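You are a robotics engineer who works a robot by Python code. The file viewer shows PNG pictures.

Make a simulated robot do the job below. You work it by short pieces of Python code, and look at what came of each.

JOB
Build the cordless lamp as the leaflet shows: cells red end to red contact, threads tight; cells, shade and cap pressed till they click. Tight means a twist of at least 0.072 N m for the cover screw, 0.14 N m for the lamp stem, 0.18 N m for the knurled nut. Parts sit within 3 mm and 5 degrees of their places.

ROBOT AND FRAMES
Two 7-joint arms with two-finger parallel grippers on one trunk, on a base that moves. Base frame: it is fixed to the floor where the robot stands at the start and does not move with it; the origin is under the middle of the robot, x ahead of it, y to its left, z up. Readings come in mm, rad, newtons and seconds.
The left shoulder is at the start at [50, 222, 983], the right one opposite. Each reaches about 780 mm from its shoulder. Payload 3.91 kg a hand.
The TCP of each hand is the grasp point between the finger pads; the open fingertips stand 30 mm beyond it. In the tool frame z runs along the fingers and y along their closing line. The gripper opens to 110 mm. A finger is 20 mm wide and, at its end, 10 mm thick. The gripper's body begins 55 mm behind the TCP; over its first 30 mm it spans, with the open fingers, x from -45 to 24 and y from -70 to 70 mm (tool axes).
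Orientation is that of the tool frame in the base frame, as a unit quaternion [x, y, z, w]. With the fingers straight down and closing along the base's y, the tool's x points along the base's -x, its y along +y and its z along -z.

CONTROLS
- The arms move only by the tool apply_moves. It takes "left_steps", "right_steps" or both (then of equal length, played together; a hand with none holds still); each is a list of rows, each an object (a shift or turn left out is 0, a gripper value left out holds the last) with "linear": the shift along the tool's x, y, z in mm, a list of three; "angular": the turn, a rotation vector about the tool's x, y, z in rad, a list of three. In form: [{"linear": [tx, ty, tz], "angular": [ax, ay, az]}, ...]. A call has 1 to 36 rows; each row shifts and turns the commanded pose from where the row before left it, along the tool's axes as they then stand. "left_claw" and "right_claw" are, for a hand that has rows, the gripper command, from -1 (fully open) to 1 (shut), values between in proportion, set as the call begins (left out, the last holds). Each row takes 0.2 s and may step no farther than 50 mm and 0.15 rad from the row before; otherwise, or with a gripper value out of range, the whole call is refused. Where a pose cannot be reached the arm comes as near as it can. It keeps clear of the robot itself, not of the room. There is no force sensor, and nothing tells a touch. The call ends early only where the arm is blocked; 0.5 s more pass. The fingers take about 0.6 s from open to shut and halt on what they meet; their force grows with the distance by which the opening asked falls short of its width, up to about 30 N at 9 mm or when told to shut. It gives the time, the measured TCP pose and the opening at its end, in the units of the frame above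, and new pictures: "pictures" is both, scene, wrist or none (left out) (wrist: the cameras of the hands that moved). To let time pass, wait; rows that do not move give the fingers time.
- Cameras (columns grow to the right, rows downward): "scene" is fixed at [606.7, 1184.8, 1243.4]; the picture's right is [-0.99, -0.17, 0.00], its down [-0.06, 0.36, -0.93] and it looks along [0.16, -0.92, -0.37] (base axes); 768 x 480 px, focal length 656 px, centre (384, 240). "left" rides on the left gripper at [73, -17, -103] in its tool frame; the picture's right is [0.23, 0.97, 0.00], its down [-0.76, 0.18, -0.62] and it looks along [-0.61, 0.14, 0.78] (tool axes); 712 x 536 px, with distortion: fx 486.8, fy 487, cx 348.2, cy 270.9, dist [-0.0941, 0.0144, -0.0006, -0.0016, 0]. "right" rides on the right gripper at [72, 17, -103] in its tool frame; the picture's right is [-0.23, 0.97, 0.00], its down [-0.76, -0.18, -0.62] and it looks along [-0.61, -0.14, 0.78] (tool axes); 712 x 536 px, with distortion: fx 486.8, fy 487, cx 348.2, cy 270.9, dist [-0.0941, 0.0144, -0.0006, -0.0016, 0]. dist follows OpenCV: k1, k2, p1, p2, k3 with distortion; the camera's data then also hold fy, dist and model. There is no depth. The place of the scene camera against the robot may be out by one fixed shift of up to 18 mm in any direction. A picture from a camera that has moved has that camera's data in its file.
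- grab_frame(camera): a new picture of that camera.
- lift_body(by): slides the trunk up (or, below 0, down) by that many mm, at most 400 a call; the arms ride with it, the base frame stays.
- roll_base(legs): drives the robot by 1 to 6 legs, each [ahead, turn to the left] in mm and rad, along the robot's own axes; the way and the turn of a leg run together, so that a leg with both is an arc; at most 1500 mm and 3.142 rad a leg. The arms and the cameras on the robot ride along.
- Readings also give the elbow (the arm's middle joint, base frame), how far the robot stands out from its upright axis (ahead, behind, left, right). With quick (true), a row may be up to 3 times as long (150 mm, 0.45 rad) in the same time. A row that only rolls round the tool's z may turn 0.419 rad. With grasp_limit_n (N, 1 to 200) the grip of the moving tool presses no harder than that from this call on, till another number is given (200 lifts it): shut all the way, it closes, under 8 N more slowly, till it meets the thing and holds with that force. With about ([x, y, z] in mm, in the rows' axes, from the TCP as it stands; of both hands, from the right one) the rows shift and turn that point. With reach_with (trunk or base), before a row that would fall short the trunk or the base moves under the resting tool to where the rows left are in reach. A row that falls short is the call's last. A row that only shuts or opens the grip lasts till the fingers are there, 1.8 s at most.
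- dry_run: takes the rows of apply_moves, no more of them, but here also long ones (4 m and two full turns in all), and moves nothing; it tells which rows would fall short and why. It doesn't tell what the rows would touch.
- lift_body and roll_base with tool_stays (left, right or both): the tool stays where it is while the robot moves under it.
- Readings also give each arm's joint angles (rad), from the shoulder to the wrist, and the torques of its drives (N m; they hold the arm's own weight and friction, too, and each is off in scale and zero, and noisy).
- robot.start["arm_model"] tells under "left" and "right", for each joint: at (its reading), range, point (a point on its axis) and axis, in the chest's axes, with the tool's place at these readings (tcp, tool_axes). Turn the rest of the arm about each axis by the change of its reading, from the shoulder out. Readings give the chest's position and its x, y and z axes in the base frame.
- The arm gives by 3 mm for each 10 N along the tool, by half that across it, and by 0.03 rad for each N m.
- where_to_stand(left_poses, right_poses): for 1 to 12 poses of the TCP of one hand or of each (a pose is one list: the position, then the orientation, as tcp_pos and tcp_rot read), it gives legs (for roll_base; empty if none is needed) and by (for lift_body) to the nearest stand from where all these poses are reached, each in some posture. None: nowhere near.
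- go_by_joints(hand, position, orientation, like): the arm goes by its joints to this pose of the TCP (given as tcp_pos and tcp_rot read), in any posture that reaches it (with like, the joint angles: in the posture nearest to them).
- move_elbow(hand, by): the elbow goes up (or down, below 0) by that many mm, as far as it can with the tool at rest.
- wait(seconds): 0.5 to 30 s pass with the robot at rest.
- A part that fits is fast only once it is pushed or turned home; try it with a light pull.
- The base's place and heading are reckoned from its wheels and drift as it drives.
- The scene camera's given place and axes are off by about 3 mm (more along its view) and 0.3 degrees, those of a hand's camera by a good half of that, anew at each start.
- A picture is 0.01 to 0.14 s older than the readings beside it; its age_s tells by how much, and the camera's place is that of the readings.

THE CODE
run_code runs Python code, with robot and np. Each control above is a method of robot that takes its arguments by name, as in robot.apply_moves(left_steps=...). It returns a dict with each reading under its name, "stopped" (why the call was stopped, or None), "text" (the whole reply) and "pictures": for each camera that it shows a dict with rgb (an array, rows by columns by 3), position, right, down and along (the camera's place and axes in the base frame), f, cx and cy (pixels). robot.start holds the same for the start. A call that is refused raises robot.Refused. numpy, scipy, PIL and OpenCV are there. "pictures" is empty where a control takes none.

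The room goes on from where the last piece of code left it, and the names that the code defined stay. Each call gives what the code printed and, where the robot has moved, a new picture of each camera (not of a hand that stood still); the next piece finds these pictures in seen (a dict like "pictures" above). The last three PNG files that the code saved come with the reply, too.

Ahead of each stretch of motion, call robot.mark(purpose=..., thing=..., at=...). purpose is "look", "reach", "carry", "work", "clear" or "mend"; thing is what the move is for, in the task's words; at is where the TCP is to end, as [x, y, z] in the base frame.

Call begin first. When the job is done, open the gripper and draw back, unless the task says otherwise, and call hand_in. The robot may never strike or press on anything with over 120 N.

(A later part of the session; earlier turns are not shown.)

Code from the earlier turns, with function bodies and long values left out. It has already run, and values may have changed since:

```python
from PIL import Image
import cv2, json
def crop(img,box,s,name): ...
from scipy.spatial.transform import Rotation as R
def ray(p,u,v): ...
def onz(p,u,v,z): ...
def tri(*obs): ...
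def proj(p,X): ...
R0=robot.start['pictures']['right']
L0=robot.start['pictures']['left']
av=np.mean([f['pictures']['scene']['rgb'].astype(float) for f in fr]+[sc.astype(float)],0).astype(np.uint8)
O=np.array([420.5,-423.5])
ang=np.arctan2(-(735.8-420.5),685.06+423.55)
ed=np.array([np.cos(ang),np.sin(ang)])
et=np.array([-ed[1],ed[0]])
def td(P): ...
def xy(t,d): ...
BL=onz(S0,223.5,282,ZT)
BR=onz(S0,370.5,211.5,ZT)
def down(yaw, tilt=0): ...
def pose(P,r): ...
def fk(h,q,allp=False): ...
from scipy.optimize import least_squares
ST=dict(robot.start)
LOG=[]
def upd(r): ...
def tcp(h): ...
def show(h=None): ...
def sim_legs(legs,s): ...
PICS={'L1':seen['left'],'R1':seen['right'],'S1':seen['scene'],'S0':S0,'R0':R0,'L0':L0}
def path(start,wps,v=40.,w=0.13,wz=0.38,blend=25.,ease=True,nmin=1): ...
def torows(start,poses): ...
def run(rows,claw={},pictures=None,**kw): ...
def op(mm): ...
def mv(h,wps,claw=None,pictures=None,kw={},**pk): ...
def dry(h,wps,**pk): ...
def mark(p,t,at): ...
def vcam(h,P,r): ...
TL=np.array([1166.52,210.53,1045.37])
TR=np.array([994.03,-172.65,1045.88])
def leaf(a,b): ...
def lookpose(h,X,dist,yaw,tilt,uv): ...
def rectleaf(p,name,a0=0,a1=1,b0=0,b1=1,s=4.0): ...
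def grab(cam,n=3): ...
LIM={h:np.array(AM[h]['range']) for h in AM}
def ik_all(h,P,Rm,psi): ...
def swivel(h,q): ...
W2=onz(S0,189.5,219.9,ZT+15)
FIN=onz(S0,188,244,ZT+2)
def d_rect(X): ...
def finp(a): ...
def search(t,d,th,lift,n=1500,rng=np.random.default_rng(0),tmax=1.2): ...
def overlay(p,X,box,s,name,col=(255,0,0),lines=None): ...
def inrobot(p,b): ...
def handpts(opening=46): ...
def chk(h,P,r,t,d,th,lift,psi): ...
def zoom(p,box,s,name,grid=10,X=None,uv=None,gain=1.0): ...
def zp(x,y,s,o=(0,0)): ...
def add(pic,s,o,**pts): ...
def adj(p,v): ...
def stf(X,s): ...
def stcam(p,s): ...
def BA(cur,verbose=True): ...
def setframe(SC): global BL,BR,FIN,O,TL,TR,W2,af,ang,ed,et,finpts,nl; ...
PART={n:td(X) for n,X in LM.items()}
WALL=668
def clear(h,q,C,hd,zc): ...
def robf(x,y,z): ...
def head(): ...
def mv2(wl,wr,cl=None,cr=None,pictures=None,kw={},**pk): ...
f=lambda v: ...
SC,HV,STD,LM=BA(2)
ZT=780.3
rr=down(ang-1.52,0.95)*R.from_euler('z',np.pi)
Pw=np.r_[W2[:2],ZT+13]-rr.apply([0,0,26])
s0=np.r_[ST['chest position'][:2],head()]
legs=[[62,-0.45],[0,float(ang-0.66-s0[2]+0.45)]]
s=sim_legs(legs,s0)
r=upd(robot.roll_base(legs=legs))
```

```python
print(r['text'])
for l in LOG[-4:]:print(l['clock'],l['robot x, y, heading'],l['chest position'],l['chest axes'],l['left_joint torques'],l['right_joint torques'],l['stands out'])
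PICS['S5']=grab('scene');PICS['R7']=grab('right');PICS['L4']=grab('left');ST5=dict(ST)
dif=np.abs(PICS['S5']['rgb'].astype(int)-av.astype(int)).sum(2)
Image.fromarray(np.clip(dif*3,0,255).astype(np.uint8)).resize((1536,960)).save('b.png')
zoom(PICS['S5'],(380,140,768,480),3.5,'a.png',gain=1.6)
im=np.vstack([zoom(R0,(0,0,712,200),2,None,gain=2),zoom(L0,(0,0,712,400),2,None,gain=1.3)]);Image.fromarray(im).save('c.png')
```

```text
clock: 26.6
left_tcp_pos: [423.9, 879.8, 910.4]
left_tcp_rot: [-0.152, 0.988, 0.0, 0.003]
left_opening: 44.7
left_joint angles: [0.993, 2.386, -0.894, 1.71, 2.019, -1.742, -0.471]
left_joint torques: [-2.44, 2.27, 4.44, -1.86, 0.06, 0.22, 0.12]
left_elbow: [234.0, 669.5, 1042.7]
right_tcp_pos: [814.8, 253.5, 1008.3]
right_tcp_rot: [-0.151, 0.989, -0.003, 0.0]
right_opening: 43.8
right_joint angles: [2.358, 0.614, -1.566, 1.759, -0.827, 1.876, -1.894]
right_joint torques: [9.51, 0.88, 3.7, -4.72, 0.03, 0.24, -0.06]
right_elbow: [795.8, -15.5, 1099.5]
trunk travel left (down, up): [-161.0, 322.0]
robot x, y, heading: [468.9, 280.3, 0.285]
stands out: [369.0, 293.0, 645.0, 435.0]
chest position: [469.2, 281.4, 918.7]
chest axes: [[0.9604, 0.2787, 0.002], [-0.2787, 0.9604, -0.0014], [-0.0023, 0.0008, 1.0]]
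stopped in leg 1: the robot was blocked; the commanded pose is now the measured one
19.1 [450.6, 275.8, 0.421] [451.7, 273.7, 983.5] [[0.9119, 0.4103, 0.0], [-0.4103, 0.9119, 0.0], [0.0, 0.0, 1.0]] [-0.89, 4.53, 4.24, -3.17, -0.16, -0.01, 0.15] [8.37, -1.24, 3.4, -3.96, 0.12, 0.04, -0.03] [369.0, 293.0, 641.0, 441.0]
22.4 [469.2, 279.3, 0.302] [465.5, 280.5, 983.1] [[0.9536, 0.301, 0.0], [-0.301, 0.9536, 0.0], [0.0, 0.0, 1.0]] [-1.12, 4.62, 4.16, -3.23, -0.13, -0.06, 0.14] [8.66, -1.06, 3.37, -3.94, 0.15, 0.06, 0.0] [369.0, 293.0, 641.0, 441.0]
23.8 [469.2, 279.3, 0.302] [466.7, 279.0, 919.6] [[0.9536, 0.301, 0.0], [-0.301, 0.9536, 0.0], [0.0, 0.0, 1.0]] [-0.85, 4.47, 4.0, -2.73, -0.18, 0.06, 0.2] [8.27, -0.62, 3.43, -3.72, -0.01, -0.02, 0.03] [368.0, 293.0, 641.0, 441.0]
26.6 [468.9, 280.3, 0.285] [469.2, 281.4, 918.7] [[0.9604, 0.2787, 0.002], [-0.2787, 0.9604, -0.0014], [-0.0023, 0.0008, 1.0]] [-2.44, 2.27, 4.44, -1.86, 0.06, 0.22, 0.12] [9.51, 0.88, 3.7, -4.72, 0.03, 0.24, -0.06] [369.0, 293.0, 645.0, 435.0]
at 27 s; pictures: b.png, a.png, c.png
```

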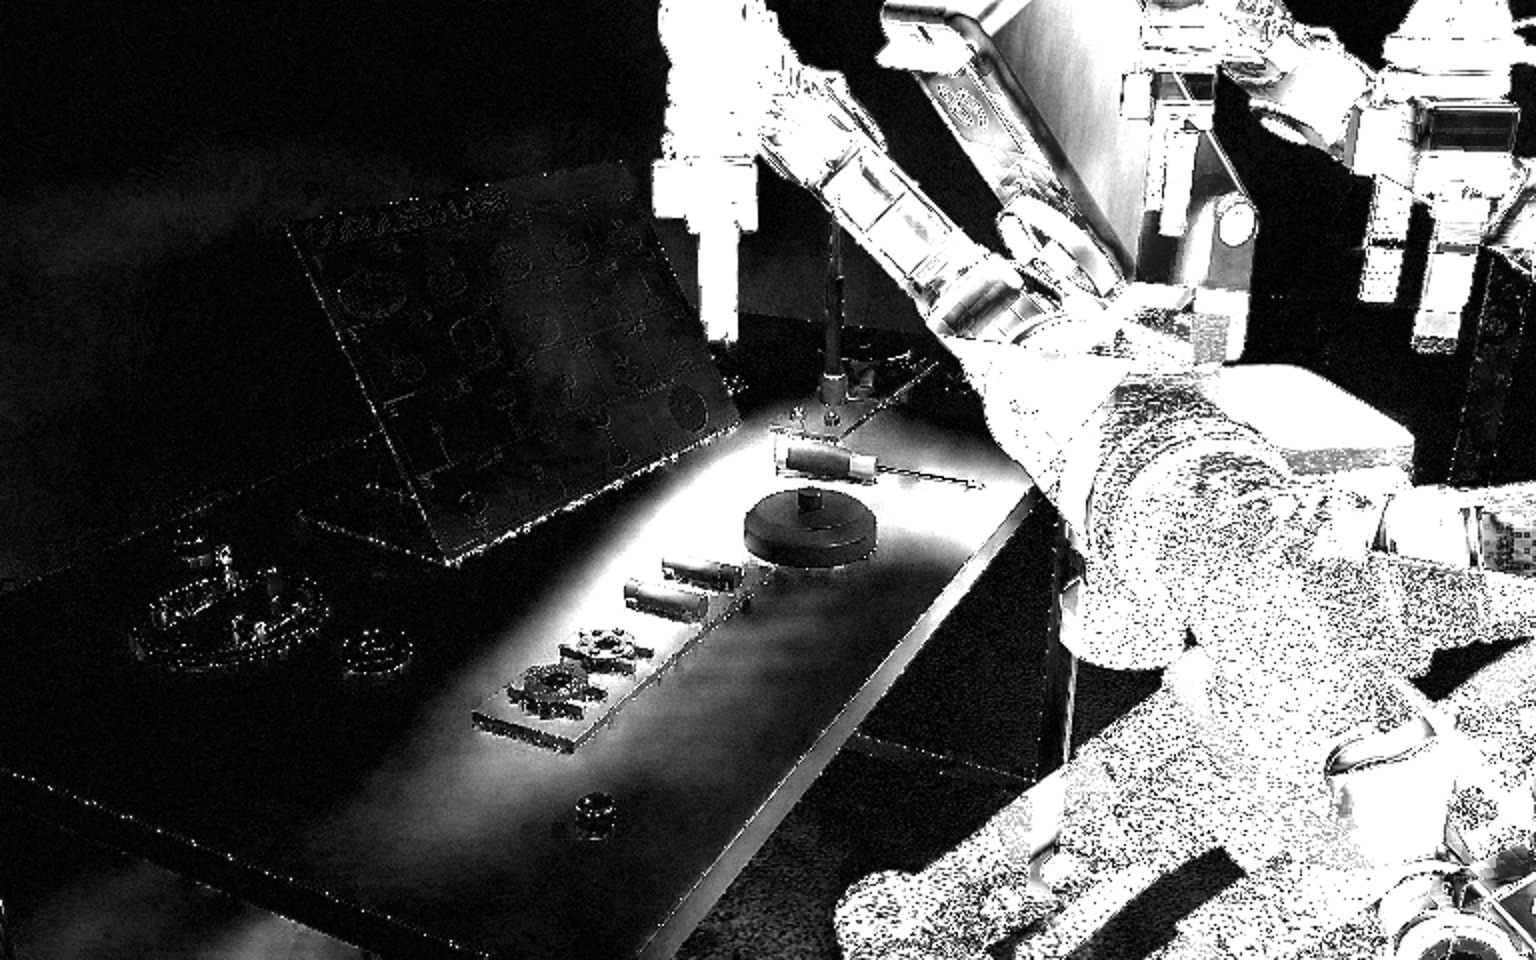

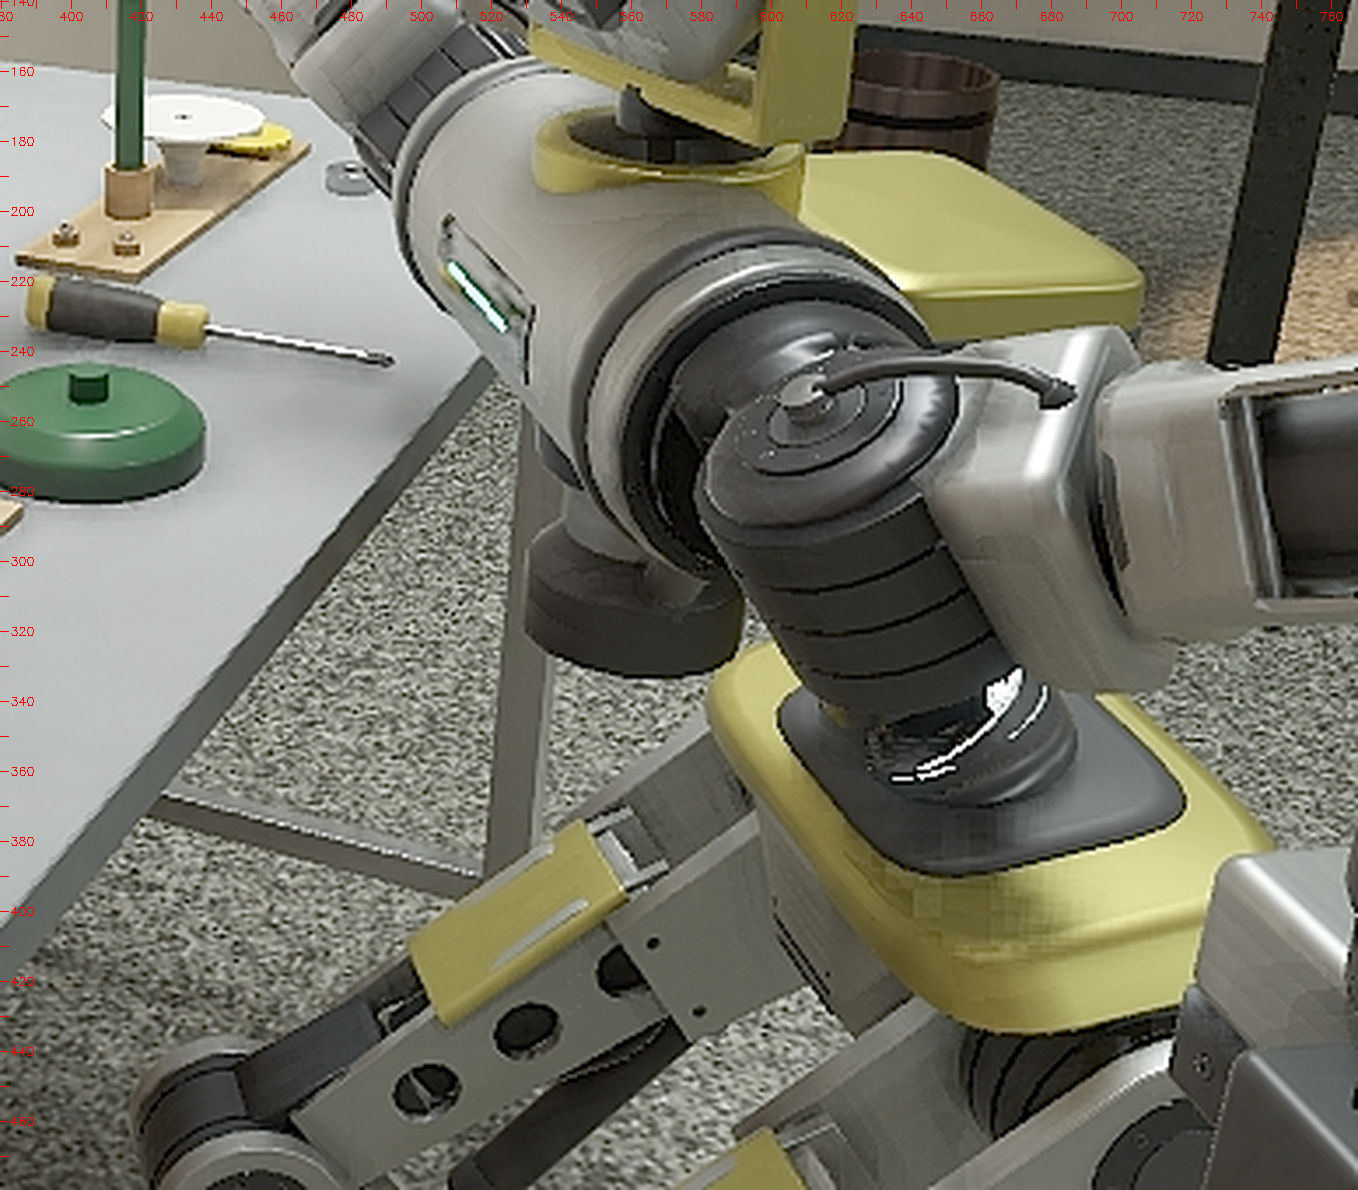

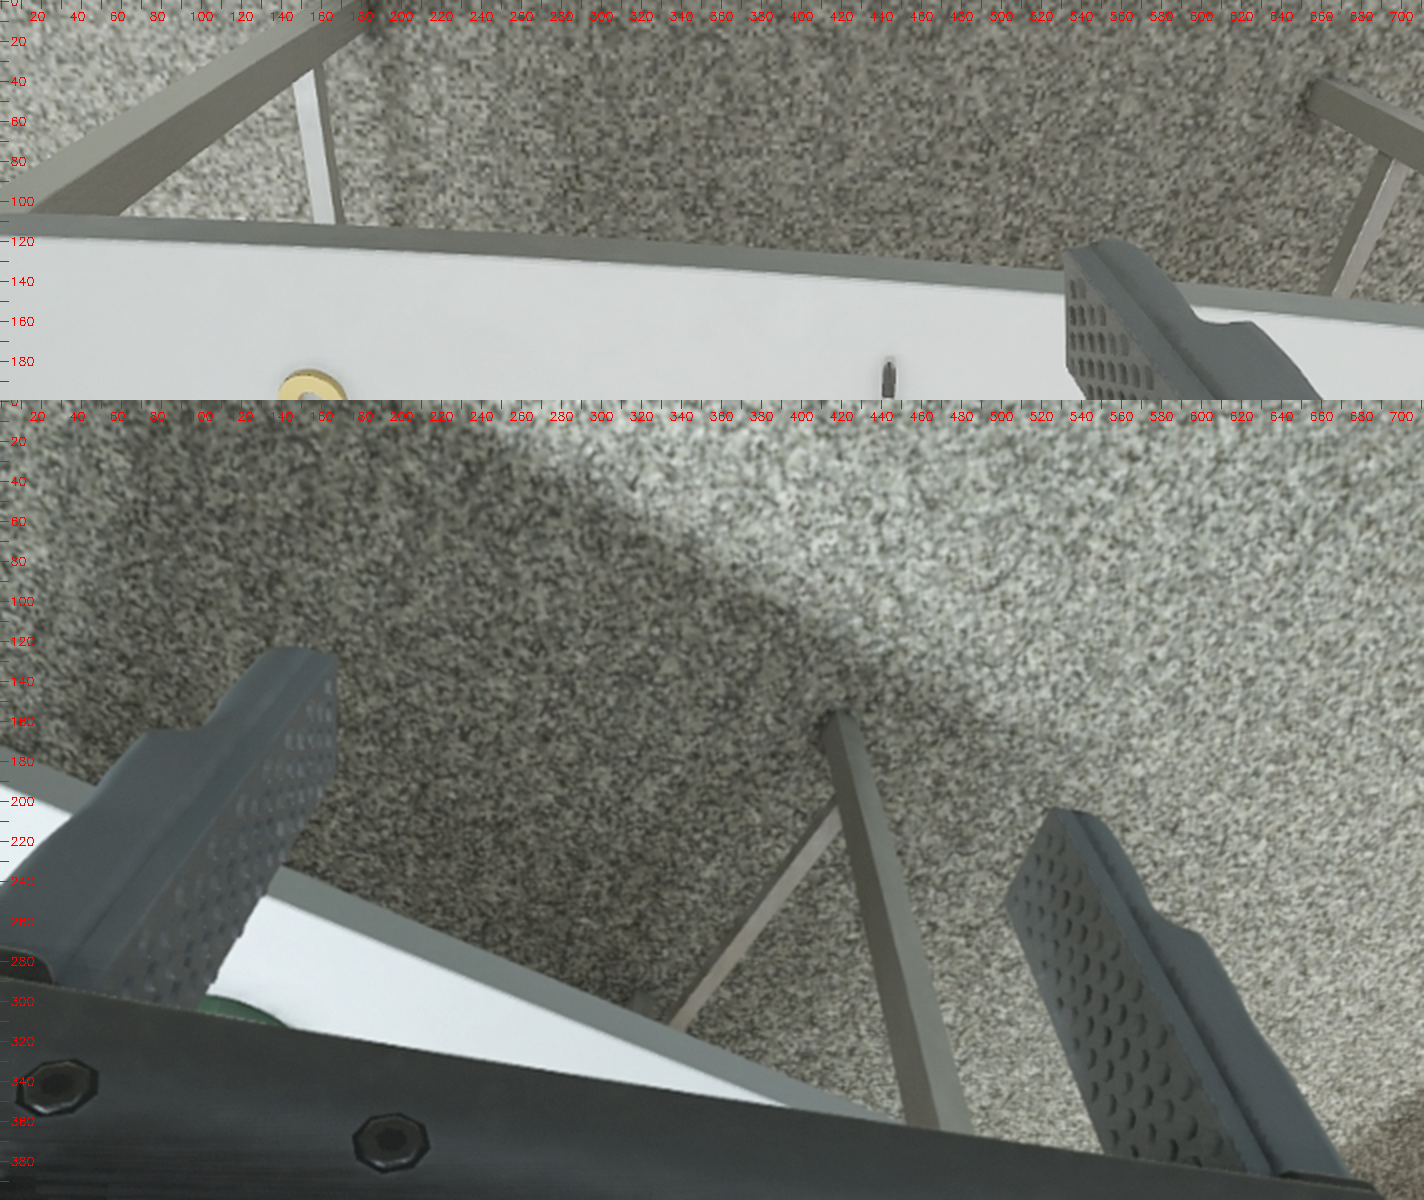

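```python
bx=np.array(ST['robot x, y, heading'])
def wts(name,lp=None,rp=None):
    kw={}
    if lp:kw['left_poses']=lp
    if rp:kw['right_poses']=rp
    q=robot.where_to_stand(**kw)
    if q.get('legs') is None: print(name,q['text'].replace('\n',' '));return
    s=sim_legs(q['legs'],np.array(ST['robot x, y, heading']));print(name,td(s).round(),np.degrees(s[2]-ang).round(),q['by'])
wts('w2',[pose(Pw,rr)])
for t in (450,650,850):
  for D in (420,460,500,540,580,620):
    for z in (810,):
      wts(f'L {t} {D} {z}',[pose(np.r_[xy(t,D),z],down(ang))])
for D in (300,350,400,450,500):
    for z in (810,1050):
      wts(f'LR {D} {z}',[pose(np.r_[xy(880,D),z],down(ang))],[pose(np.r_[xy(440,D),z],down(ang))])
```

```text
w2 legs: None by: None
L 450 420 810 [ 470. -213.] -57.0 0.0
L 450 460 810 [ 470. -213.] -57.0 100.0
L 450 500 810 [ 470. -213.] -57.0 100.0
L 450 540 810 [ 470. -213.] -57.0 100.0
L 450 580 810 legs: None by: None
L 450 620 810 legs: None by: None
L 650 420 810 [ 574. -190.] -27.0 100.0
L 650 460 810 [ 637. -231.] -57.0 100.0
L 650 500 810 [ 637. -231.] -57.0 100.0
L 650 540 810 [ 470. -213.] -57.0 100.0
L 650 580 810 legs: None by: None
L 650 620 810 legs: None by: None
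L 850 420 810 [ 574. -190.] -27.0 100.0
L 850 460 810 [ 741. -209.] -57.0 0.0
L 850 500 810 [ 741. -209.] -57.0 100.0
L 850 540 810 [ 741. -209.] -57.0 100.0
L 850 580 810 legs: None by: None
L 850 620 810 legs: None by: None
LR 300 810 [ 678. -168.] 3.0 0.0
LR 300 1050 [ 678. -168.] 3.0 200.0
LR 350 810 [ 615. -127.] 3.0 0.0
LR 350 1050 [ 615. -127.] 3.0 200.0
LR 400 810 [ 615. -127.] 3.0 100.0
LR 400 1050 [ 615. -127.] 3.0 200.0
LR 450 810 [ 615. -127.] 3.0 100.0
LR 450 1050 [ 615. -127.] 3.0 200.0
LR 500 810 legs: None by: None
LR 500 1050 legs: None by: None
at 27 s; pictures: scene
```

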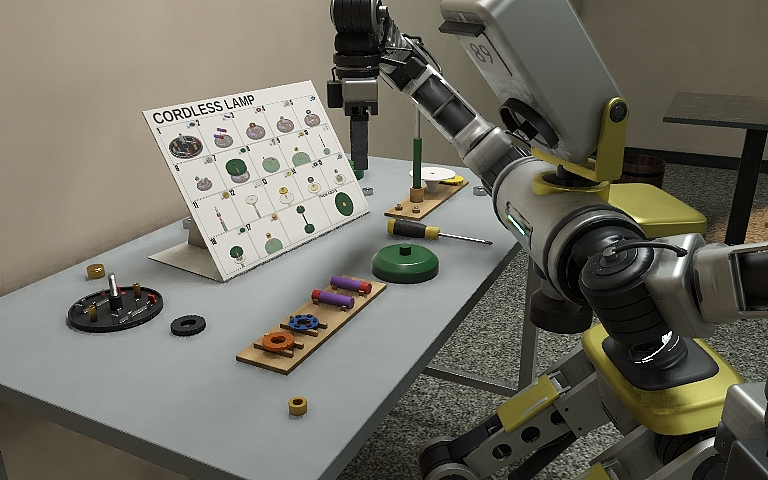

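```python
for l in [robot.start]+LOG:
    print(l['clock'],[ (round(swivel(h,l[h+'_joint angles']),2),l[h+'_joint angles']) for h in('left','right')])
print({k:np.round(v).tolist() for k,v in PART.items()})
```

```text
0.0 [(np.float64(1.24), [-0.182, 2.255, 0.543, 1.566, 2.264, -1.815, 0.34]), (np.float64(1.56), [2.025, 0.063, -1.354, 0.984, -1.3, 2.011, -2.11])]
6.7 [(np.float64(1.24), [-0.18, 2.253, 0.541, 1.566, 2.264, -1.815, 0.339]), (np.float64(1.56), [2.023, 0.065, -1.354, 0.986, -1.3, 2.011, -2.108])]
8.4 [(np.float64(1.24), [-0.182, 2.253, 0.541, 1.567, 2.264, -1.815, 0.34]), (np.float64(1.19), [2.108, -0.237, -1.639, 0.73, -1.548, 1.543, -2.121])]
10.4 [(np.float64(1.24), [-0.182, 2.253, 0.543, 1.566, 2.264, -1.815, 0.339]), (np.float64(1.44), [2.133, 0.583, -1.587, 1.578, -1.576, 1.592, -2.093])]
12.9 [(np.float64(1.41), [0.969, 2.363, -0.867, 1.709, 2.026, -1.744, -0.463]), (np.float64(1.34), [2.368, 0.635, -1.571, 1.768, -0.82, 1.881, -1.883])]
19.1 [(np.float64(1.41), [0.969, 2.363, -0.867, 1.709, 2.025, -1.742, -0.461]), (np.float64(1.34), [2.367, 0.635, -1.571, 1.768, -0.82, 1.881, -1.883])]
22.4 [(np.float64(1.41), [0.969, 2.363, -0.867, 1.709, 2.025, -1.742, -0.461]), (np.float64(1.34), [2.367, 0.635, -1.571, 1.768, -0.82, 1.881, -1.883])]
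23.8 [(np.float64(1.41), [0.97, 2.361, -0.869, 1.71, 2.023, -1.742, -0.461]), (np.float64(1.34), [2.367, 0.635, -1.569, 1.77, -0.82, 1.88, -1.881])]
26.6 [(np.float64(1.41), [0.993, 2.386, -0.894, 1.71, 2.019, -1.742, -0.471]), (np.float64(1.33), [2.358, 0.614, -1.566, 1.759, -0.827, 1.876, -1.894])]
{'b1fl': [1028.0, 207.0], 'b1fr': [748.0, 208.0], 'b1nl': [1027.0, 127.0], 'b1nr': [746.0, 131.0], 'b2f': [435.0, 289.0], 'b2n': [437.0, 208.0], 'blue': [927.0, 168.0], 'cap': [921.0, 585.0], 'fa': [498.0, 350.0], 'lfBL': [840.0, 376.0], 'nut': [314.0, 393.0], 'orange': [987.0, 167.0], 'p13': [635.0, 401.0], 'p14': [554.0, 393.0], 'p15': [473.0, 383.0], 'ring': [990.0, 322.0], 'scr1': [408.0, 229.0], 'scr2': [404.0, 270.0], 'sleeve': [1081.0, 75.0], 'tip': [499.0, 32.0], 'washer': [246.0, 70.0], 'base': [1002.0, 451.0], 'shade': [660.0, 135.0], 'cover': [216.0, 529.0], 'spacer': [357.0, 497.0], 'stem': [325.0, 264.0], 'w1': [210.0, 156.0], 'cell1': [855.0, 162.0], 'cell2': [801.0, 162.0], 'hend': [518.0, 238.0]}
at 27 s; pictures: none, as the robot has not moved
```

```python
def jac(h,q):
    T,Ro,P,A=fk(h,q,True);return T,Ro,np.vstack([np.cross(A,T-P).T/1000,A.T])
def ikstep(h,q,P,Rm,w=np.ones(7),it=4):
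    q=np.array(q,float)
    for i in range(it):
        T,Ro,J=jac(h,q);e=np.r_[(P-T)/1000,R.from_matrix(Rm@Ro.T).as_rotvec()]
        if np.abs(e).max()<2e-5:break
        ww=w.copy()
        for k in range(3):
            Jw=J*ww;dq=ww*(Jw.T@np.linalg.solve(Jw@Jw.T+1e-6*np.eye(6),e))
            bad=((q+dq>LIM[h][:,1])|(q+dq<LIM[h][:,0]))&(ww>0)
            if not bad.any():break
            ww[bad]=0
        m=np.abs(dq).max();q=np.clip(q+dq*min(1,0.3/max(m,1e-9)),LIM[h][:,0],LIM[h][:,1])
    T,Ro=fk(h,q);return q,np.linalg.norm(P-T),R.from_matrix(Rm@Ro.T).magnitude()
for h,a,b in (('right',0,1),('right',1,2),('right',2,3),('left',2,3)):
    qa,qb=LOG[a][h+'_joint angles'],LOG[b][h+'_joint angles'];Ta,Ra=fk(h,qa);Tb,Rb_=fk(h,qb)
    q=qa
    for P,r_ in path((Ta,R.from_matrix(Ra)),[(Tb,R.from_matrix(Rb_))],v=10,w=0.03): q,e1,e2=ikstep(h,q,P,r_.as_matrix())
    print(h,q,round(swivel(h,q),2),'real',qb,round(swivel(h,qb),2))
```

```text
right [ 2.06 -0.24 -1.52  0.73 -1.67  1.59 -2.12] 1.32 real [2.108, -0.237, -1.639, 0.73, -1.548, 1.543, -2.121] 1.19
right [ 2.17  0.58 -1.64  1.58 -1.54  1.56 -2.09] 1.4 real [2.133, 0.583, -1.587, 1.578, -1.576, 1.592, -2.093] 1.44
right [ 2.26  0.63 -1.43  1.77 -0.87  1.95 -1.82] 1.46 real [2.368, 0.635, -1.571, 1.768, -0.82, 1.881, -1.883] 1.34
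left [ 1.18  2.24 -0.86  1.71  1.88 -1.92 -0.39] 1.66 real [0.969, 2.363, -0.867, 1.709, 2.026, -1.744, -0.463] 1.41
at 27 s; pictures: none, as the robot has not moved
```

```python
OBST={'stem':(325,264,8,1014),'white':(252,268,42,833),'shade':(660,135,58,826),'cover':(216,529,62,830)}
def body(h,q,C,hd,zc,opening=44):
    T,Ro,P,A=fk(h,q,True);Rz=R.from_euler('z',hd).as_matrix();H=handpts(opening)
    X=[H[:,:3]@Ro.T+T];rad=[H[:,3]]
    X.append(np.linspace(P[3],P[5],20));rad.append(np.r_[58,55,50,np.linspace(45,38,17)])
    X.append(np.linspace(P[1],P[3],14));rad.append(np.full(14,50))
    return np.vstack(X)@Rz.T+np.r_[C,zc],np.concatenate(rad)
def clr(h,q,C,hd,zc,opening=44,skip=()):
    X,rad=body(h,q,C,hd,zc,opening);TD=np.c_[(X[:,:2]-O)@et,(X[:,:2]-O)@ed]
    out={'leaf':(d_rect(X)-rad).min(),'wall':(WALL-TD[:,1]-rad).min()}
    for n,(t,d,rr_,top) in OBST.items():
        if n in skip:continue
        dr=np.maximum(np.hypot(TD[:,0]-t,TD[:,1]-d)-rr_,0);dz=np.maximum(X[:,2]-top,0);out[n]=(np.hypot(dr,dz)-rad).min()
    return {k:int(v) for k,v in out.items()}
def chk2(h,P,r,t,d,th,lift,psi,**k):
    C=xy(t,d);hd=ang+th;Rz=R.from_euler('z',hd)
    qs=ik_all(h,Rz.inv().apply(P-np.r_[C,982+lift]),(Rz.inv()*r).as_matrix(),psi)
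    return (qs,clr(h,qs[0],C,hd,982+lift,**k)) if qs else ([],None)
for t in (620,680):
 for lift in (100,160):
  for yaw,tl in ((0,0),(0,0.25),(0.6,0.25),(0.6,0.45),(1.0,0.35)):
    r_=down(ang+yaw,tl);P=np.r_[xy(357,497),ZT+5]-r_.apply([0,0,27]);o=[]
    for psi in (0,0.6,1.3):
        qs,c=chk2('right',P,r_,t,-128,0,lift,psi);o.append((psi,c['leaf'],c['stem']) if qs else None)
    print(t,lift,yaw,tl,o)
```

```text
620 100 0 0 [None, (0.6, 19, 5), (1.3, 21, -14)]
620 100 0 0.25 [None, None, (1.3, 14, -2)]
620 100 0.6 0.25 [None, None, (1.3, 44, 5)]
620 100 0.6 0.45 [None, None, (1.3, 49, 20)]
620 100 1.0 0.35 [None, None, (1.3, 60, 13)]
620 160 0 0 [None, None, None]
620 160 0 0.25 [None, None, (1.3, 14, 6)]
620 160 0.6 0.25 [None, None, (1.3, 44, 10)]
620 160 0.6 0.45 [None, None, (1.3, 49, 18)]
620 160 1.0 0.35 [None, None, (1.3, 60, 12)]
680 100 0 0 [None, None, None]
680 100 0 0.25 [None, None, (1.3, 14, -15)]
680 100 0.6 0.25 [None, None, (1.3, 44, -15)]
680 100 0.6 0.45 [None, None, (1.3, 49, -3)]
680 100 1.0 0.35 [None, None, (1.3, 60, -17)]
680 160 0 0 [None, None, None]
680 160 0 0.25 [None, None, (1.3, 14, 0)]
680 160 0.6 0.25 [None, None, (1.3, 44, -2)]
680 160 0.6 0.45 [None, None, (1.3, 49, -3)]
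680 160 1.0 0.35 [None, (0.6, 60, 6), (1.3, 60, -10)]
at 27 s; pictures: none, as the robot has not moved
```

```python
def best_for(tp,dp,zg,t,d,th,lift,psi,skip=(),tmax=0.8):
    out=[]
    for yaw in np.arange(-0.6,1.7,0.3):
        for tl in np.arange(0,tmax+.01,0.1):
            r_=down(ang+yaw,tl);P=np.r_[xy(tp,dp),zg]-r_.apply([0,0,27]);qs,c=chk2('right',P,r_,t,d,th,lift,psi,skip=skip)
            if qs and qs[0][3]>0.45: out.append((min(c['leaf'],c['stem'],c['wall']),round(yaw,1),round(tl,1),c['leaf'],c['stem'],round(qs[0][3],2)))
    good=[o for o in out if o[0]>=28]
    return (min(good,key=lambda o:o[2]) if good else None, max(out) if out else None)
for t in (560,620,680):
  for lift in (130,200,250):
    for psi in (0.8,1.3):
        print('spacer',t,lift,psi,np.array([x for x in best_for(357,497,ZT+5,t,-128,0,lift,psi) if x is not None]).tolist())
```

```text
spacer 560 130 0.8 [[34.0, 0.6, 0.2, 39.0, 34.0, 0.84], [68.0, 0.9, 0.8, 81.0, 68.0, 1.1]]
spacer 560 130 1.3 [[30.0, 0.6, 0.3, 50.0, 30.0, 0.98], [78.0, 0.9, 0.8, 81.0, 78.0, 1.1]]
spacer 560 200 0.8 [[36.0, 0.6, 0.2, 39.0, 36.0, 0.62], [60.0, 0.9, 0.8, 81.0, 60.0, 0.88]]
spacer 560 200 1.3 [[29.0, 0.6, 0.3, 50.0, 29.0, 0.79], [66.0, 0.9, 0.8, 81.0, 66.0, 0.88]]
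spacer 560 250 0.8 [[33.0, 0.3, 0.3, 33.0, 37.0, 0.66], [44.0, 0.9, 0.8, 81.0, 44.0, 0.6]]
spacer 560 250 1.3 [[28.0, 0.6, 0.4, 49.0, 28.0, 0.71], [48.0, 0.9, 0.8, 81.0, 48.0, 0.6]]
spacer 620 130 0.8 [[31.0, 0.9, 0.5, 65.0, 31.0, 0.92], [46.0, 0.9, 0.8, 81.0, 46.0, 0.99]]
spacer 620 130 1.3 [[29.0, 0.9, 0.5, 65.0, 29.0, 0.92], [56.0, 0.9, 0.8, 81.0, 56.0, 0.99]]
spacer 620 200 0.8 [[29.0, 0.6, 0.2, 39.0, 29.0, 0.56], [34.0, 0.9, 0.8, 81.0, 34.0, 0.73]]
spacer 620 200 1.3 [[33.0, 0.9, 0.7, 77.0, 33.0, 0.74], [40.0, 0.9, 0.8, 81.0, 40.0, 0.73]]
spacer 620 250 0.8 [[32.0, 0.3, 0.3, 34.0, 32.0, 0.62], [32.0, 0.3, 0.3, 34.0, 32.0, 0.62]]
spacer 620 250 1.3 [[21.0, 0.6, 0.8, 61.0, 21.0, 0.84]]
spacer 680 130 0.8 [[19.0, 0.3, 0.2, 27.0, 19.0, 0.77]]
spacer 680 130 1.3 [[27.0, 0.9, 0.8, 81.0, 27.0, 0.79]]
spacer 680 200 0.8 [[27.0, 0.3, 0.2, 27.0, 28.0, 0.52]]
spacer 680 200 1.3 [[13.0, 0.0, 0.2, 14.0, 13.0, 0.59]]
spacer 680 250 0.8 [[27.0, 0.3, 0.3, 34.0, 27.0, 0.46]]
spacer 680 250 1.3 [[15.0, 0.0, 0.3, 15.0, 17.0, 0.57]]
at 27 s; pictures: none, as the robot has not moved
```

```python
mark('mend','lamp base',tcp('left')[0]+np.array([-115,-34,195]))
r=upd(robot.roll_base(legs=[[-120,0]]))
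r=upd(robot.lift_body(by=190));show()
s0=np.r_[ST['chest position'][:2],head()];print(td(s0),s0[2]-ang)
goal=np.r_[xy(578,-132),ang]
f=lambda v:[[0,v[0]],[v[1],goal[2]-s0[2]-v[0]]]
sol=least_squares(lambda v:(sim_legs(f(v),s0)-goal)[:2],[-1,145]);legs=[[float(a),float(b)] for a,b in f(sol.x)];print(legs)
if not r['stopped']:
    mark('reach','lamp base',np.r_[xy(1160,5),1100])
    r=upd(robot.roll_base(legs=legs));show();print(td(ST['chest position']),head()-ang)
```

```text
STOPPED: stopped in leg 1: the robot was blocked; the commanded pose is now the measured one
STOPPED: the arm was blocked; the commanded pose is now the measured one
left [432.5 880.  910.5] td [1242.31 -373.23] z-axis [0.012, -0.0, -1.0] open 44.7 q [1.005, 2.395, -0.902, 1.709, 2.023, -1.745, -0.482] elbow [243.5, 670.7, 1038.4]
right [ 817.1  251.8 1008.4] td [749.22 173.96] z-axis [0.003, -0.006, -1.0] open 43.8 q [2.356, 0.607, -1.564, 1.756, -0.831, 1.873, -1.894] elbow [794.7, -21.6, 1101.5]
base [472.6, 281.0, 0.27] chest [471.3, 281.4, 918.7] t 29.4
[ 679.38 -166.01] 0.5564017302114868
[[0.0, -3.050695781596386], [140.66389976364314, 2.494294051384899]]
at 29 s; pictures: scene, left
```

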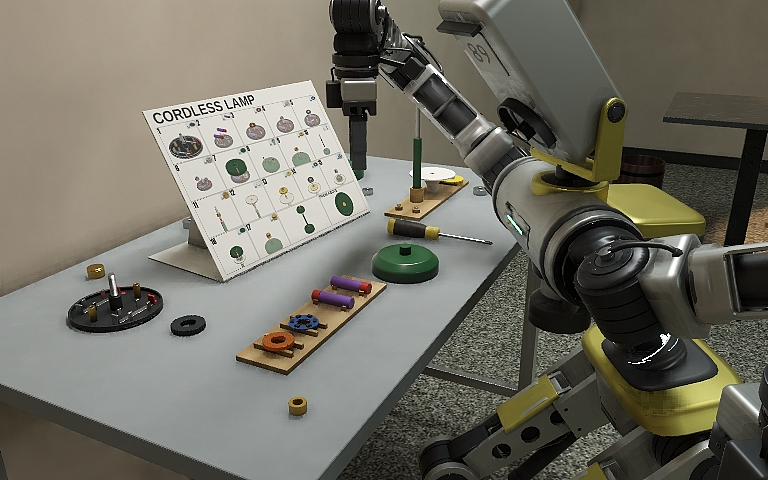

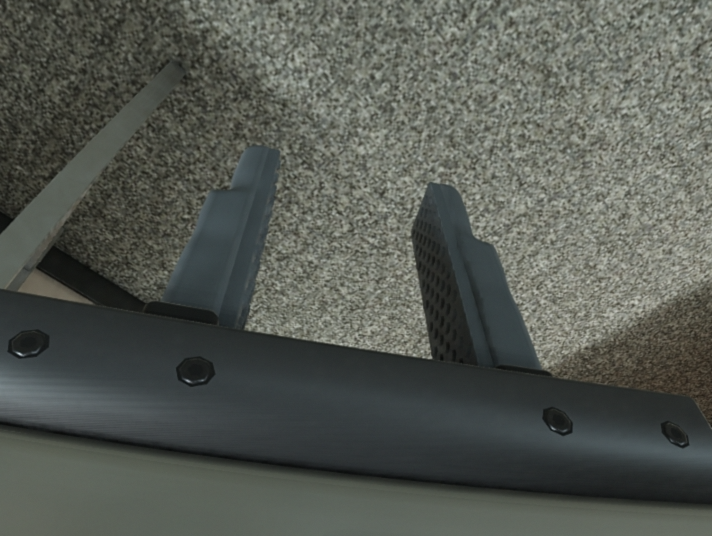

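```python
for l in LOG[-6:]:print(l['clock'],l['stopped'],'\n  ',l['robot x, y, heading'],l['chest position'],l['chest axes'],'\n  ',l['left_joint torques'],l['right_joint torques'],l['left_tcp_pos'],l['right_tcp_pos'],l['trunk travel left (down, up)'])
print(LOG[-2]['text']);print(LOG[-1]['text'])
PICS['S6']=grab('scene');PICS['R8']=grab('right');PICS['L5']=grab('left')
zoom(PICS['S6'],(440,130,640,350),6,'a.png',gain=1.5)
Image.fromarray(PICS['R8']['rgb']).save('b.png')
```

```text
19.1 stopped in leg 2: the robot was blocked (the scanner: something stands in the base's way); the commanded pose is now the measured one 
   [450.6, 275.8, 0.421] [451.7, 273.7, 983.5] [[0.9119, 0.4103, 0.0], [-0.4103, 0.9119, 0.0], [0.0, 0.0, 1.0]] 
   [-0.89, 4.53, 4.24, -3.17, -0.16, -0.01, 0.15] [8.37, -1.24, 3.4, -3.96, 0.12, 0.04, -0.03] [336.7, 862.9, 976.8] [800.3, 287.4, 1073.2] [-225.0, 257.0]
22.4 stopped in leg 1: the robot was blocked (the scanner: something stands in the base's way); the commanded pose is now the measured one 
   [469.2, 279.3, 0.302] [465.5, 280.5, 983.1] [[0.9536, 0.301, 0.0], [-0.301, 0.9536, 0.0], [0.0, 0.0, 1.0]] 
   [-1.12, 4.62, 4.16, -3.23, -0.13, -0.06, 0.14] [8.66, -1.06, 3.37, -3.94, 0.15, 0.06, 0.0] [421.3, 879.0, 976.0] [813.3, 253.4, 1073.2] [-225.0, 257.0]
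23.8 None 
   [469.2, 279.3, 0.302] [466.7, 279.0, 919.6] [[0.9536, 0.301, 0.0], [-0.301, 0.9536, 0.0], [0.0, 0.0, 1.0]] 
   [-0.85, 4.47, 4.0, -2.73, -0.18, 0.06, 0.2] [8.27, -0.62, 3.43, -3.72, -0.01, -0.02, 0.03] [421.3, 878.8, 910.8] [812.4, 253.7, 1008.8] [-160.0, 322.0]
26.6 stopped in leg 1: the robot was blocked; the commanded pose is now the measured one 
   [468.9, 280.3, 0.285] [469.2, 281.4, 918.7] [[0.9604, 0.2787, 0.002], [-0.2787, 0.9604, -0.0014], [-0.0023, 0.0008, 1.0]] 
   [-2.44, 2.27, 4.44, -1.86, 0.06, 0.22, 0.12] [9.51, 0.88, 3.7, -4.72, 0.03, 0.24, -0.06] [423.9, 879.8, 910.4] [814.8, 253.5, 1008.3] [-161.0, 322.0]
28.9 stopped in leg 1: the robot was blocked; the commanded pose is now the measured one 
   [470.8, 285.4, 0.273] [469.1, 280.9, 918.3] [[0.9624, 0.2718, 0.0017], [-0.2718, 0.9624, -0.0004], [-0.0017, -0.0001, 1.0]] 
   [-2.49, 2.43, 4.22, -1.82, 0.0, 0.14, 0.13] [9.17, 0.21, 3.63, -4.13, -0.03, 0.09, 0.0] [425.4, 878.7, 910.5] [816.3, 252.7, 1008.4] [-161.0, 321.0]
29.4 the arm was blocked; the commanded pose is now the measured one 
   [472.6, 281.0, 0.27] [471.3, 281.4, 918.7] [[0.9642, 0.2652, 0.0014], [-0.2652, 0.9642, -0.0007], [-0.0015, 0.0003, 1.0]] 
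   [-1.78, 4.49, 4.28, -2.91, -0.14, -0.03, 0.16] [8.55, -0.53, 3.64, -4.2, 0.13, 0.01, -0.01] [432.5, 880.0, 910.5] [817.1, 251.8, 1008.4] [-161.0, 322.0]
clock: 28.9
left_tcp_pos: [425.4, 878.7, 910.5]
left_tcp_rot: [-0.15, 0.989, -0.001, 0.006]
left_opening: 44.7
left_joint angles: [1.004, 2.395, -0.901, 1.709, 2.023, -1.745, -0.48]
left_joint torques: [-2.49, 2.43, 4.22, -1.82, 0.0, 0.14, 0.13]
left_elbow: [238.5, 670.2, 1040.7]
right_tcp_pos: [816.3, 252.7, 1008.4]
right_tcp_rot: [-0.148, 0.989, -0.002, 0.001]
right_opening: 43.8
right_joint angles: [2.356, 0.606, -1.564, 1.754, -0.831, 1.873, -1.894]
right_joint torques: [9.17, 0.21, 3.63, -4.13, -0.03, 0.09, 0.0]
right_elbow: [794.4, -17.6, 1097.9]
trunk travel left (down, up): [-161.0, 321.0]
robot x, y, heading: [470.8, 285.4, 0.273]
stands out: [370.0, 293.0, 645.0, 434.0]
chest position: [469.1, 280.9, 918.3]
chest axes: [[0.9624, 0.2718, 0.0017], [-0.2718, 0.9624, -0.0004], [-0.0017, -0.0001, 1.0]]
stopped in leg 1: the robot was blocked; the commanded pose is now the measured one
clock: 29.4
left_tcp_pos: [432.5, 880.0, 910.5]
left_tcp_rot: [-0.144, 0.99, -0.001, 0.006]
left_opening: 44.7
left_joint angles: [1.005, 2.395, -0.902, 1.709, 2.023, -1.745, -0.482]
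left_joint torques: [-1.78, 4.49, 4.28, -2.91, -0.14, -0.03, 0.16]
left_elbow: [243.5, 670.7, 1038.4]
right_tcp_pos: [817.1, 251.8, 1008.4]
right_tcp_rot: [-0.143, 0.99, -0.003, 0.001]
right_opening: 43.8
right_joint angles: [2.356, 0.607, -1.564, 1.756, -0.831, 1.873, -1.894]
right_joint torques: [8.55, -0.53, 3.64, -4.2, 0.13, 0.01, -0.01]
right_elbow: [794.7, -21.6, 1101.5]
trunk travel left (down, up): [-161.0, 322.0]
robot x, y, heading: [472.6, 281.0, 0.27]
stands out: [370.0, 293.0, 645.0, 433.0]
chest position: [471.3, 281.4, 918.7]
chest axes: [[0.9642, 0.2652, 0.0014], [-0.2652, 0.9642, -0.0007], [-0.0015, 0.0003, 1.0]]
stopped: the arm was blocked; the commanded pose is now the measured one
at 29 s; pictures: a.png, b.png
```

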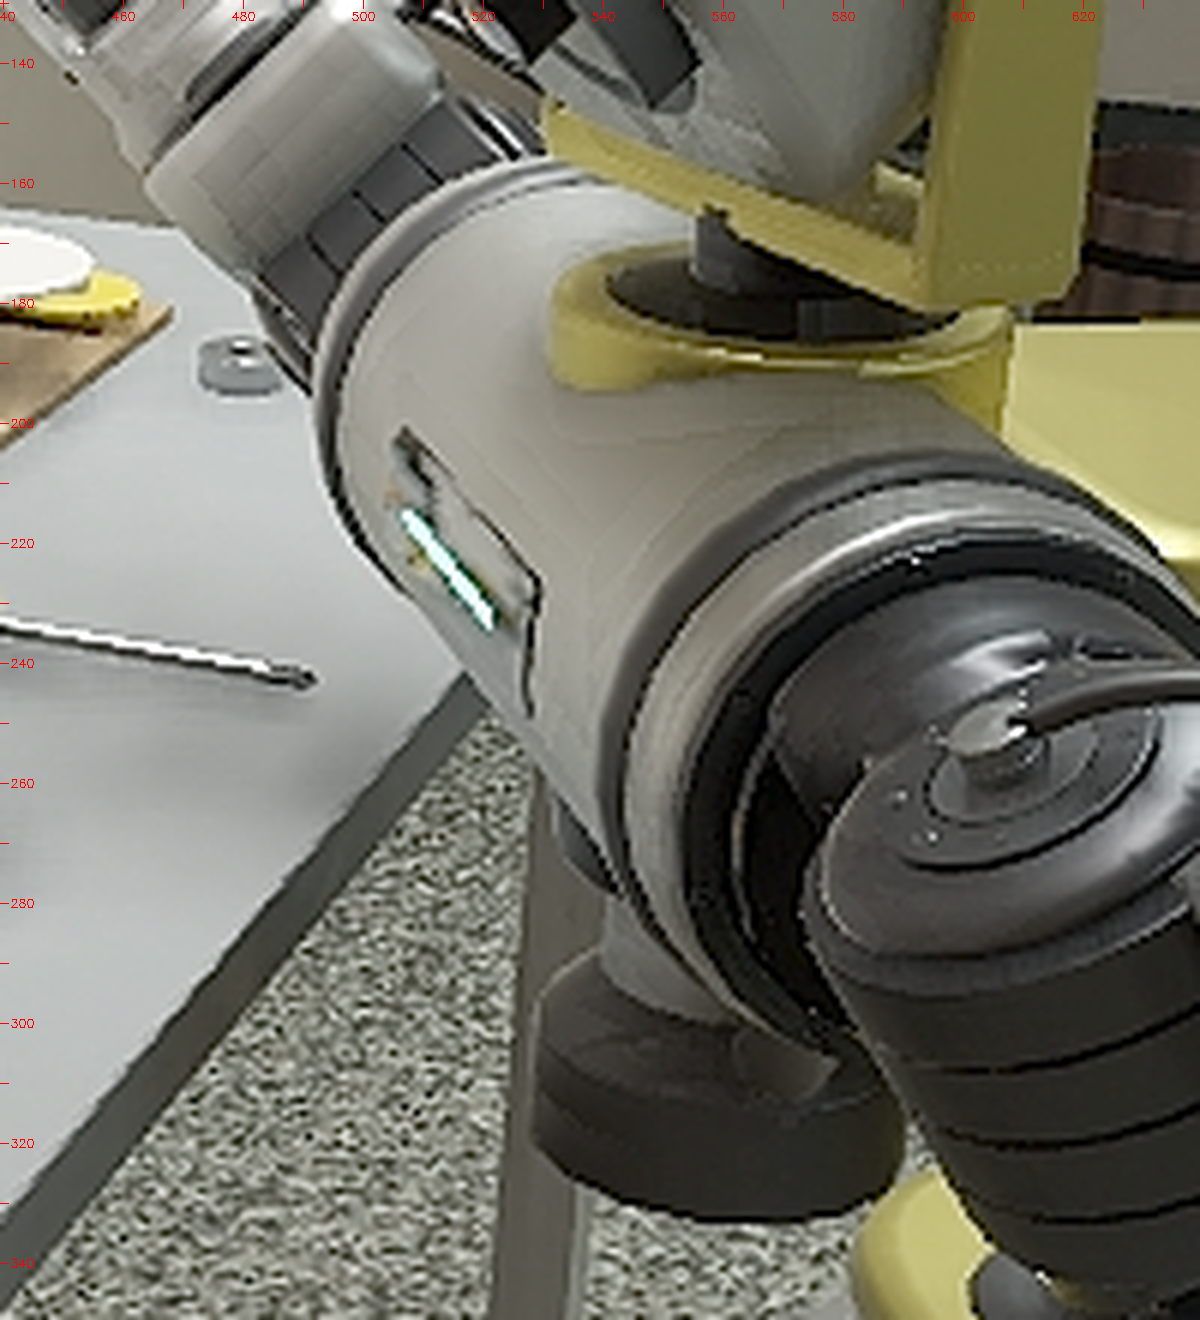

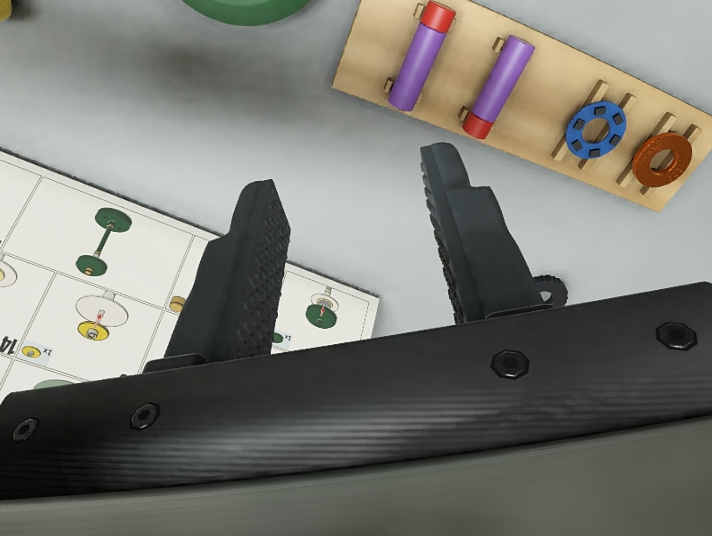

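```python
def matchpts(pa,pb,Xs,win=9,srch=14):
    """find in pb the pixels of the 3D points Xs, using pa warped through the local level plane as template"""
    ga=cv2.cvtColor(pa['rgb'],cv2.COLOR_RGB2GRAY).astype(np.float32);gb=cv2.cvtColor(pb['rgb'],cv2.COLOR_RGB2GRAY).astype(np.float32);out=[]
    for X in Xs:
        u,v=proj(pb,X)[0];u0,v0=int(round(u)),int(round(v))
        if not(win+2<u0<709-win and win+2<v0<330): out.append(None);continue
        c=[(u0+a,v0+b) for a,b in((-win,-win),(win,-win),(win,win),(-win,win))]
        H=cv2.getPerspectiveTransform(np.float32([[0,0],[2*win,0],[2*win,2*win],[0,2*win]]),np.float32(proj(pa,[onz(pb,*q,X[2]) for q in c])))
        T=cv2.warpPerspective(ga,H,(2*win+1,2*win+1),flags=cv2.WARP_INVERSE_MAP|cv2.INTER_CUBIC)
        x0,y0=max(0,u0-win-srch),max(0,v0-win-srch);S_=gb[y0:v0+win+srch+1,x0:u0+win+srch+1]
        m=cv2.matchTemplate(S_,T,cv2.TM_CCOEFF_NORMED);j,i=np.unravel_index(m.argmax(),m.shape)
        if m.max()<0.8 or i in(0,m.shape[1]-1) or j in(0,m.shape[0]-1): out.append(None);continue
        dx=(m[j,i-1]-m[j,i+1])/(2*(m[j,i-1]-2*m[j,i]+m[j,i+1]));dy=(m[j-1,i]-m[j+1,i])/(2*(m[j-1,i]-2*m[j,i]+m[j+1,i]))
        out.append((x0+i+dx+win+u-u0,y0+j+dy+win+v-v0))
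    return out
pa=adj(PICS['R5'],HV['right']);nl=np.cross(TR-TL,BL-TL);nl/=np.linalg.norm(nl)
def onleaf(p,u,v): o,d=ray(p,u,v);return o+d*((TL-o)@nl)/(d@nl)
Xs=[onz(pa,*uv,z) for uv,z in(((282,74),786),((554,213),786),((611,146),786),((498,135),796),((554,168),799),((401,121),802),((371,27),802),((338,96),802),((436,55),802),((310,265),783))]+[onleaf(pa,*uv) for uv in((78,167),(55,204),(176,239),(129,247),(50,262))]
for k in ('R6','R7','R8'):
    pb=adj(PICS[k],HV['right']);m=matchpts(pa,pb,Xs);ok=[i for i,a in enumerate(m) if a is not None]
    def res(v):
        q=dict(pb);q['position']=pb['position']+v[:3];Rr=R.from_rotvec(v[3:]/1000)
        for a in('right','down','along'):q[a]=Rr.apply(pb[a])
        return np.r_[(proj(q,[Xs[i] for i in ok])-np.array([m[i] for i in ok])).ravel(),v[3:5]/10]
    s=least_squares(res,np.zeros(6),loss='soft_l1');print(k,len(ok),s.x,res(s.x).std())
```

```text
R6 11 [-0.98  0.18  1.41  0.19  2.1   2.89] 0.3339176745951534
R7 10 [-0.65  0.88 -1.67  0.58  4.54  8.42] 0.7187554473746174
R8 10 [-1.03  1.16  1.1  -0.75  2.79  4.25] 0.6073721703914108
at 29 s; pictures: none, as the robot has not moved
```

```python
hd=head()
wts('now',[pose(*tcp('left'))],[pose(*tcp('right'))])
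for z in (150,200,250,1250,1330,1400,1450):
    rot=down(hd) if z<1000 else down(hd,1.5)
    P=robf(100,330,z) if z<1000 else robf(300,250,z+150)
    wts(f'z {z}',[pose(P,rot)])
print(robot.dry_run(left_steps=[{'linear':[0,0,-20]}])['text'])
```

```text
now [ 679. -165.] 32.0 0.0
z 150 [ 640. -228.] 32.0 -100.0
z 200 [ 640. -228.] 32.0 -100.0
z 250 [ 640. -228.] 32.0 -100.0
z 1250 [ 679. -165.] 32.0 100.0
z 1330 [ 679. -165.] 32.0 200.0
z 1400 [ 679. -165.] 32.0 200.0
z 1450 [ 679. -165.] 32.0 300.0
every row is in reach
at 29 s; pictures: scene
```

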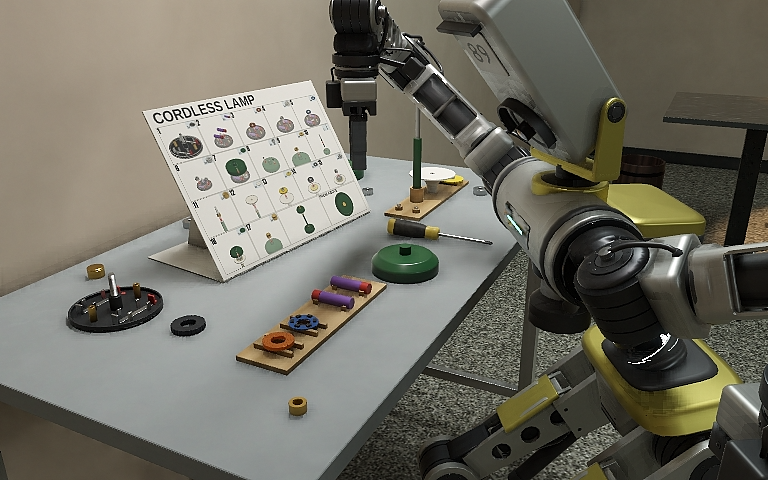

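```python
mark('mend','trunk caught at the table edge',tcp('left')[0]-np.array([0,0,20]))
r=upd(robot.lift_body(by=-20));print(r['text'])
```

```text
clock: 30.4
left_tcp_pos: [432.4, 880.6, 891.2]
left_tcp_rot: [-0.144, 0.99, 0.0, 0.005]
left_opening: 44.7
left_joint angles: [1.007, 2.393, -0.901, 1.709, 2.021, -1.751, -0.482]
left_joint torques: [-1.52, 4.63, 4.16, -2.73, -0.15, 0.04, 0.17]
left_elbow: [242.3, 671.3, 1019.6]
right_tcp_pos: [818.2, 249.8, 987.7]
right_tcp_rot: [-0.143, 0.99, -0.002, 0.001]
right_opening: 43.8
right_joint angles: [2.356, 0.607, -1.564, 1.754, -0.831, 1.873, -1.895]
right_joint torques: [8.58, -1.0, 3.51, -3.78, 0.08, -0.05, 0.01]
right_elbow: [793.8, -17.4, 1081.0]
trunk travel left (down, up): [-141.0, 342.0]
robot x, y, heading: [472.7, 280.9, 0.27]
stands out: [371.0, 293.0, 644.0, 434.0]
chest position: [471.4, 281.6, 899.4]
chest axes: [[0.9642, 0.2652, 0.0], [-0.2652, 0.9642, 0.0], [0.0, 0.0, 1.0]]
at 30 s; pictures: scene, right, left
```

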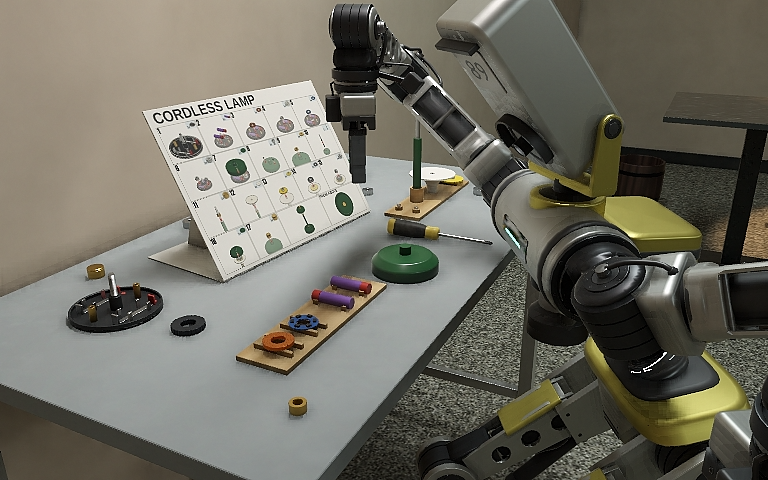

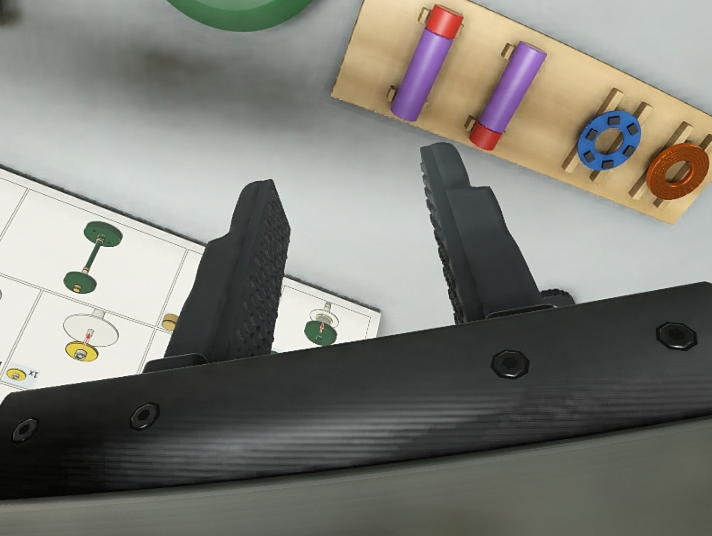

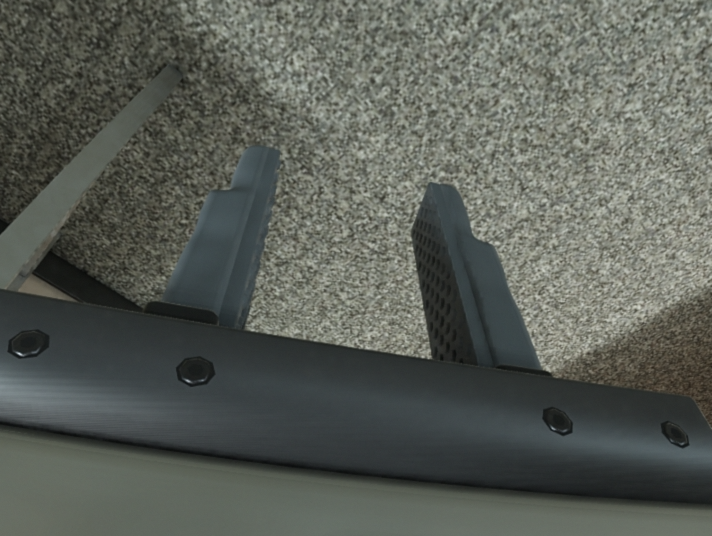

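```python
hd=head()
mark('mend','trunk clear of the table edge',tcp('left')[0]-120*np.array([np.cos(hd),np.sin(hd),0]))
r=upd(robot.roll_base(legs=[[-120,0]]));show();print(td(ST['chest position']),head()-ang,ST['chest axes'])
```

```text
left [311.8 848.3 891.9] td [1177.63 -479.95] z-axis [0.01, 0.001, -1.0] open 44.7 q [1.007, 2.393, -0.902, 1.709, 2.021, -1.749, -0.482] elbow [123.6, 638.1, 1017.7]
right [699.3 219.9 987.8] td [685.17  70.07] z-axis [0.003, -0.004, -1.0] open 43.8 q [2.356, 0.607, -1.564, 1.756, -0.833, 1.873, -1.894] elbow [677.7, -52.5, 1083.6]
base [359.7, 248.6, 0.271] chest [351.8, 248.5, 899.9] t 31.8
[ 613.89 -271.24] 0.5577613077682757 [[0.9638, 0.2665, 0.0], [-0.2665, 0.9638, 0.0], [0.0, 0.0, 1.0]]
at 32 s; pictures: scene, right, left
```

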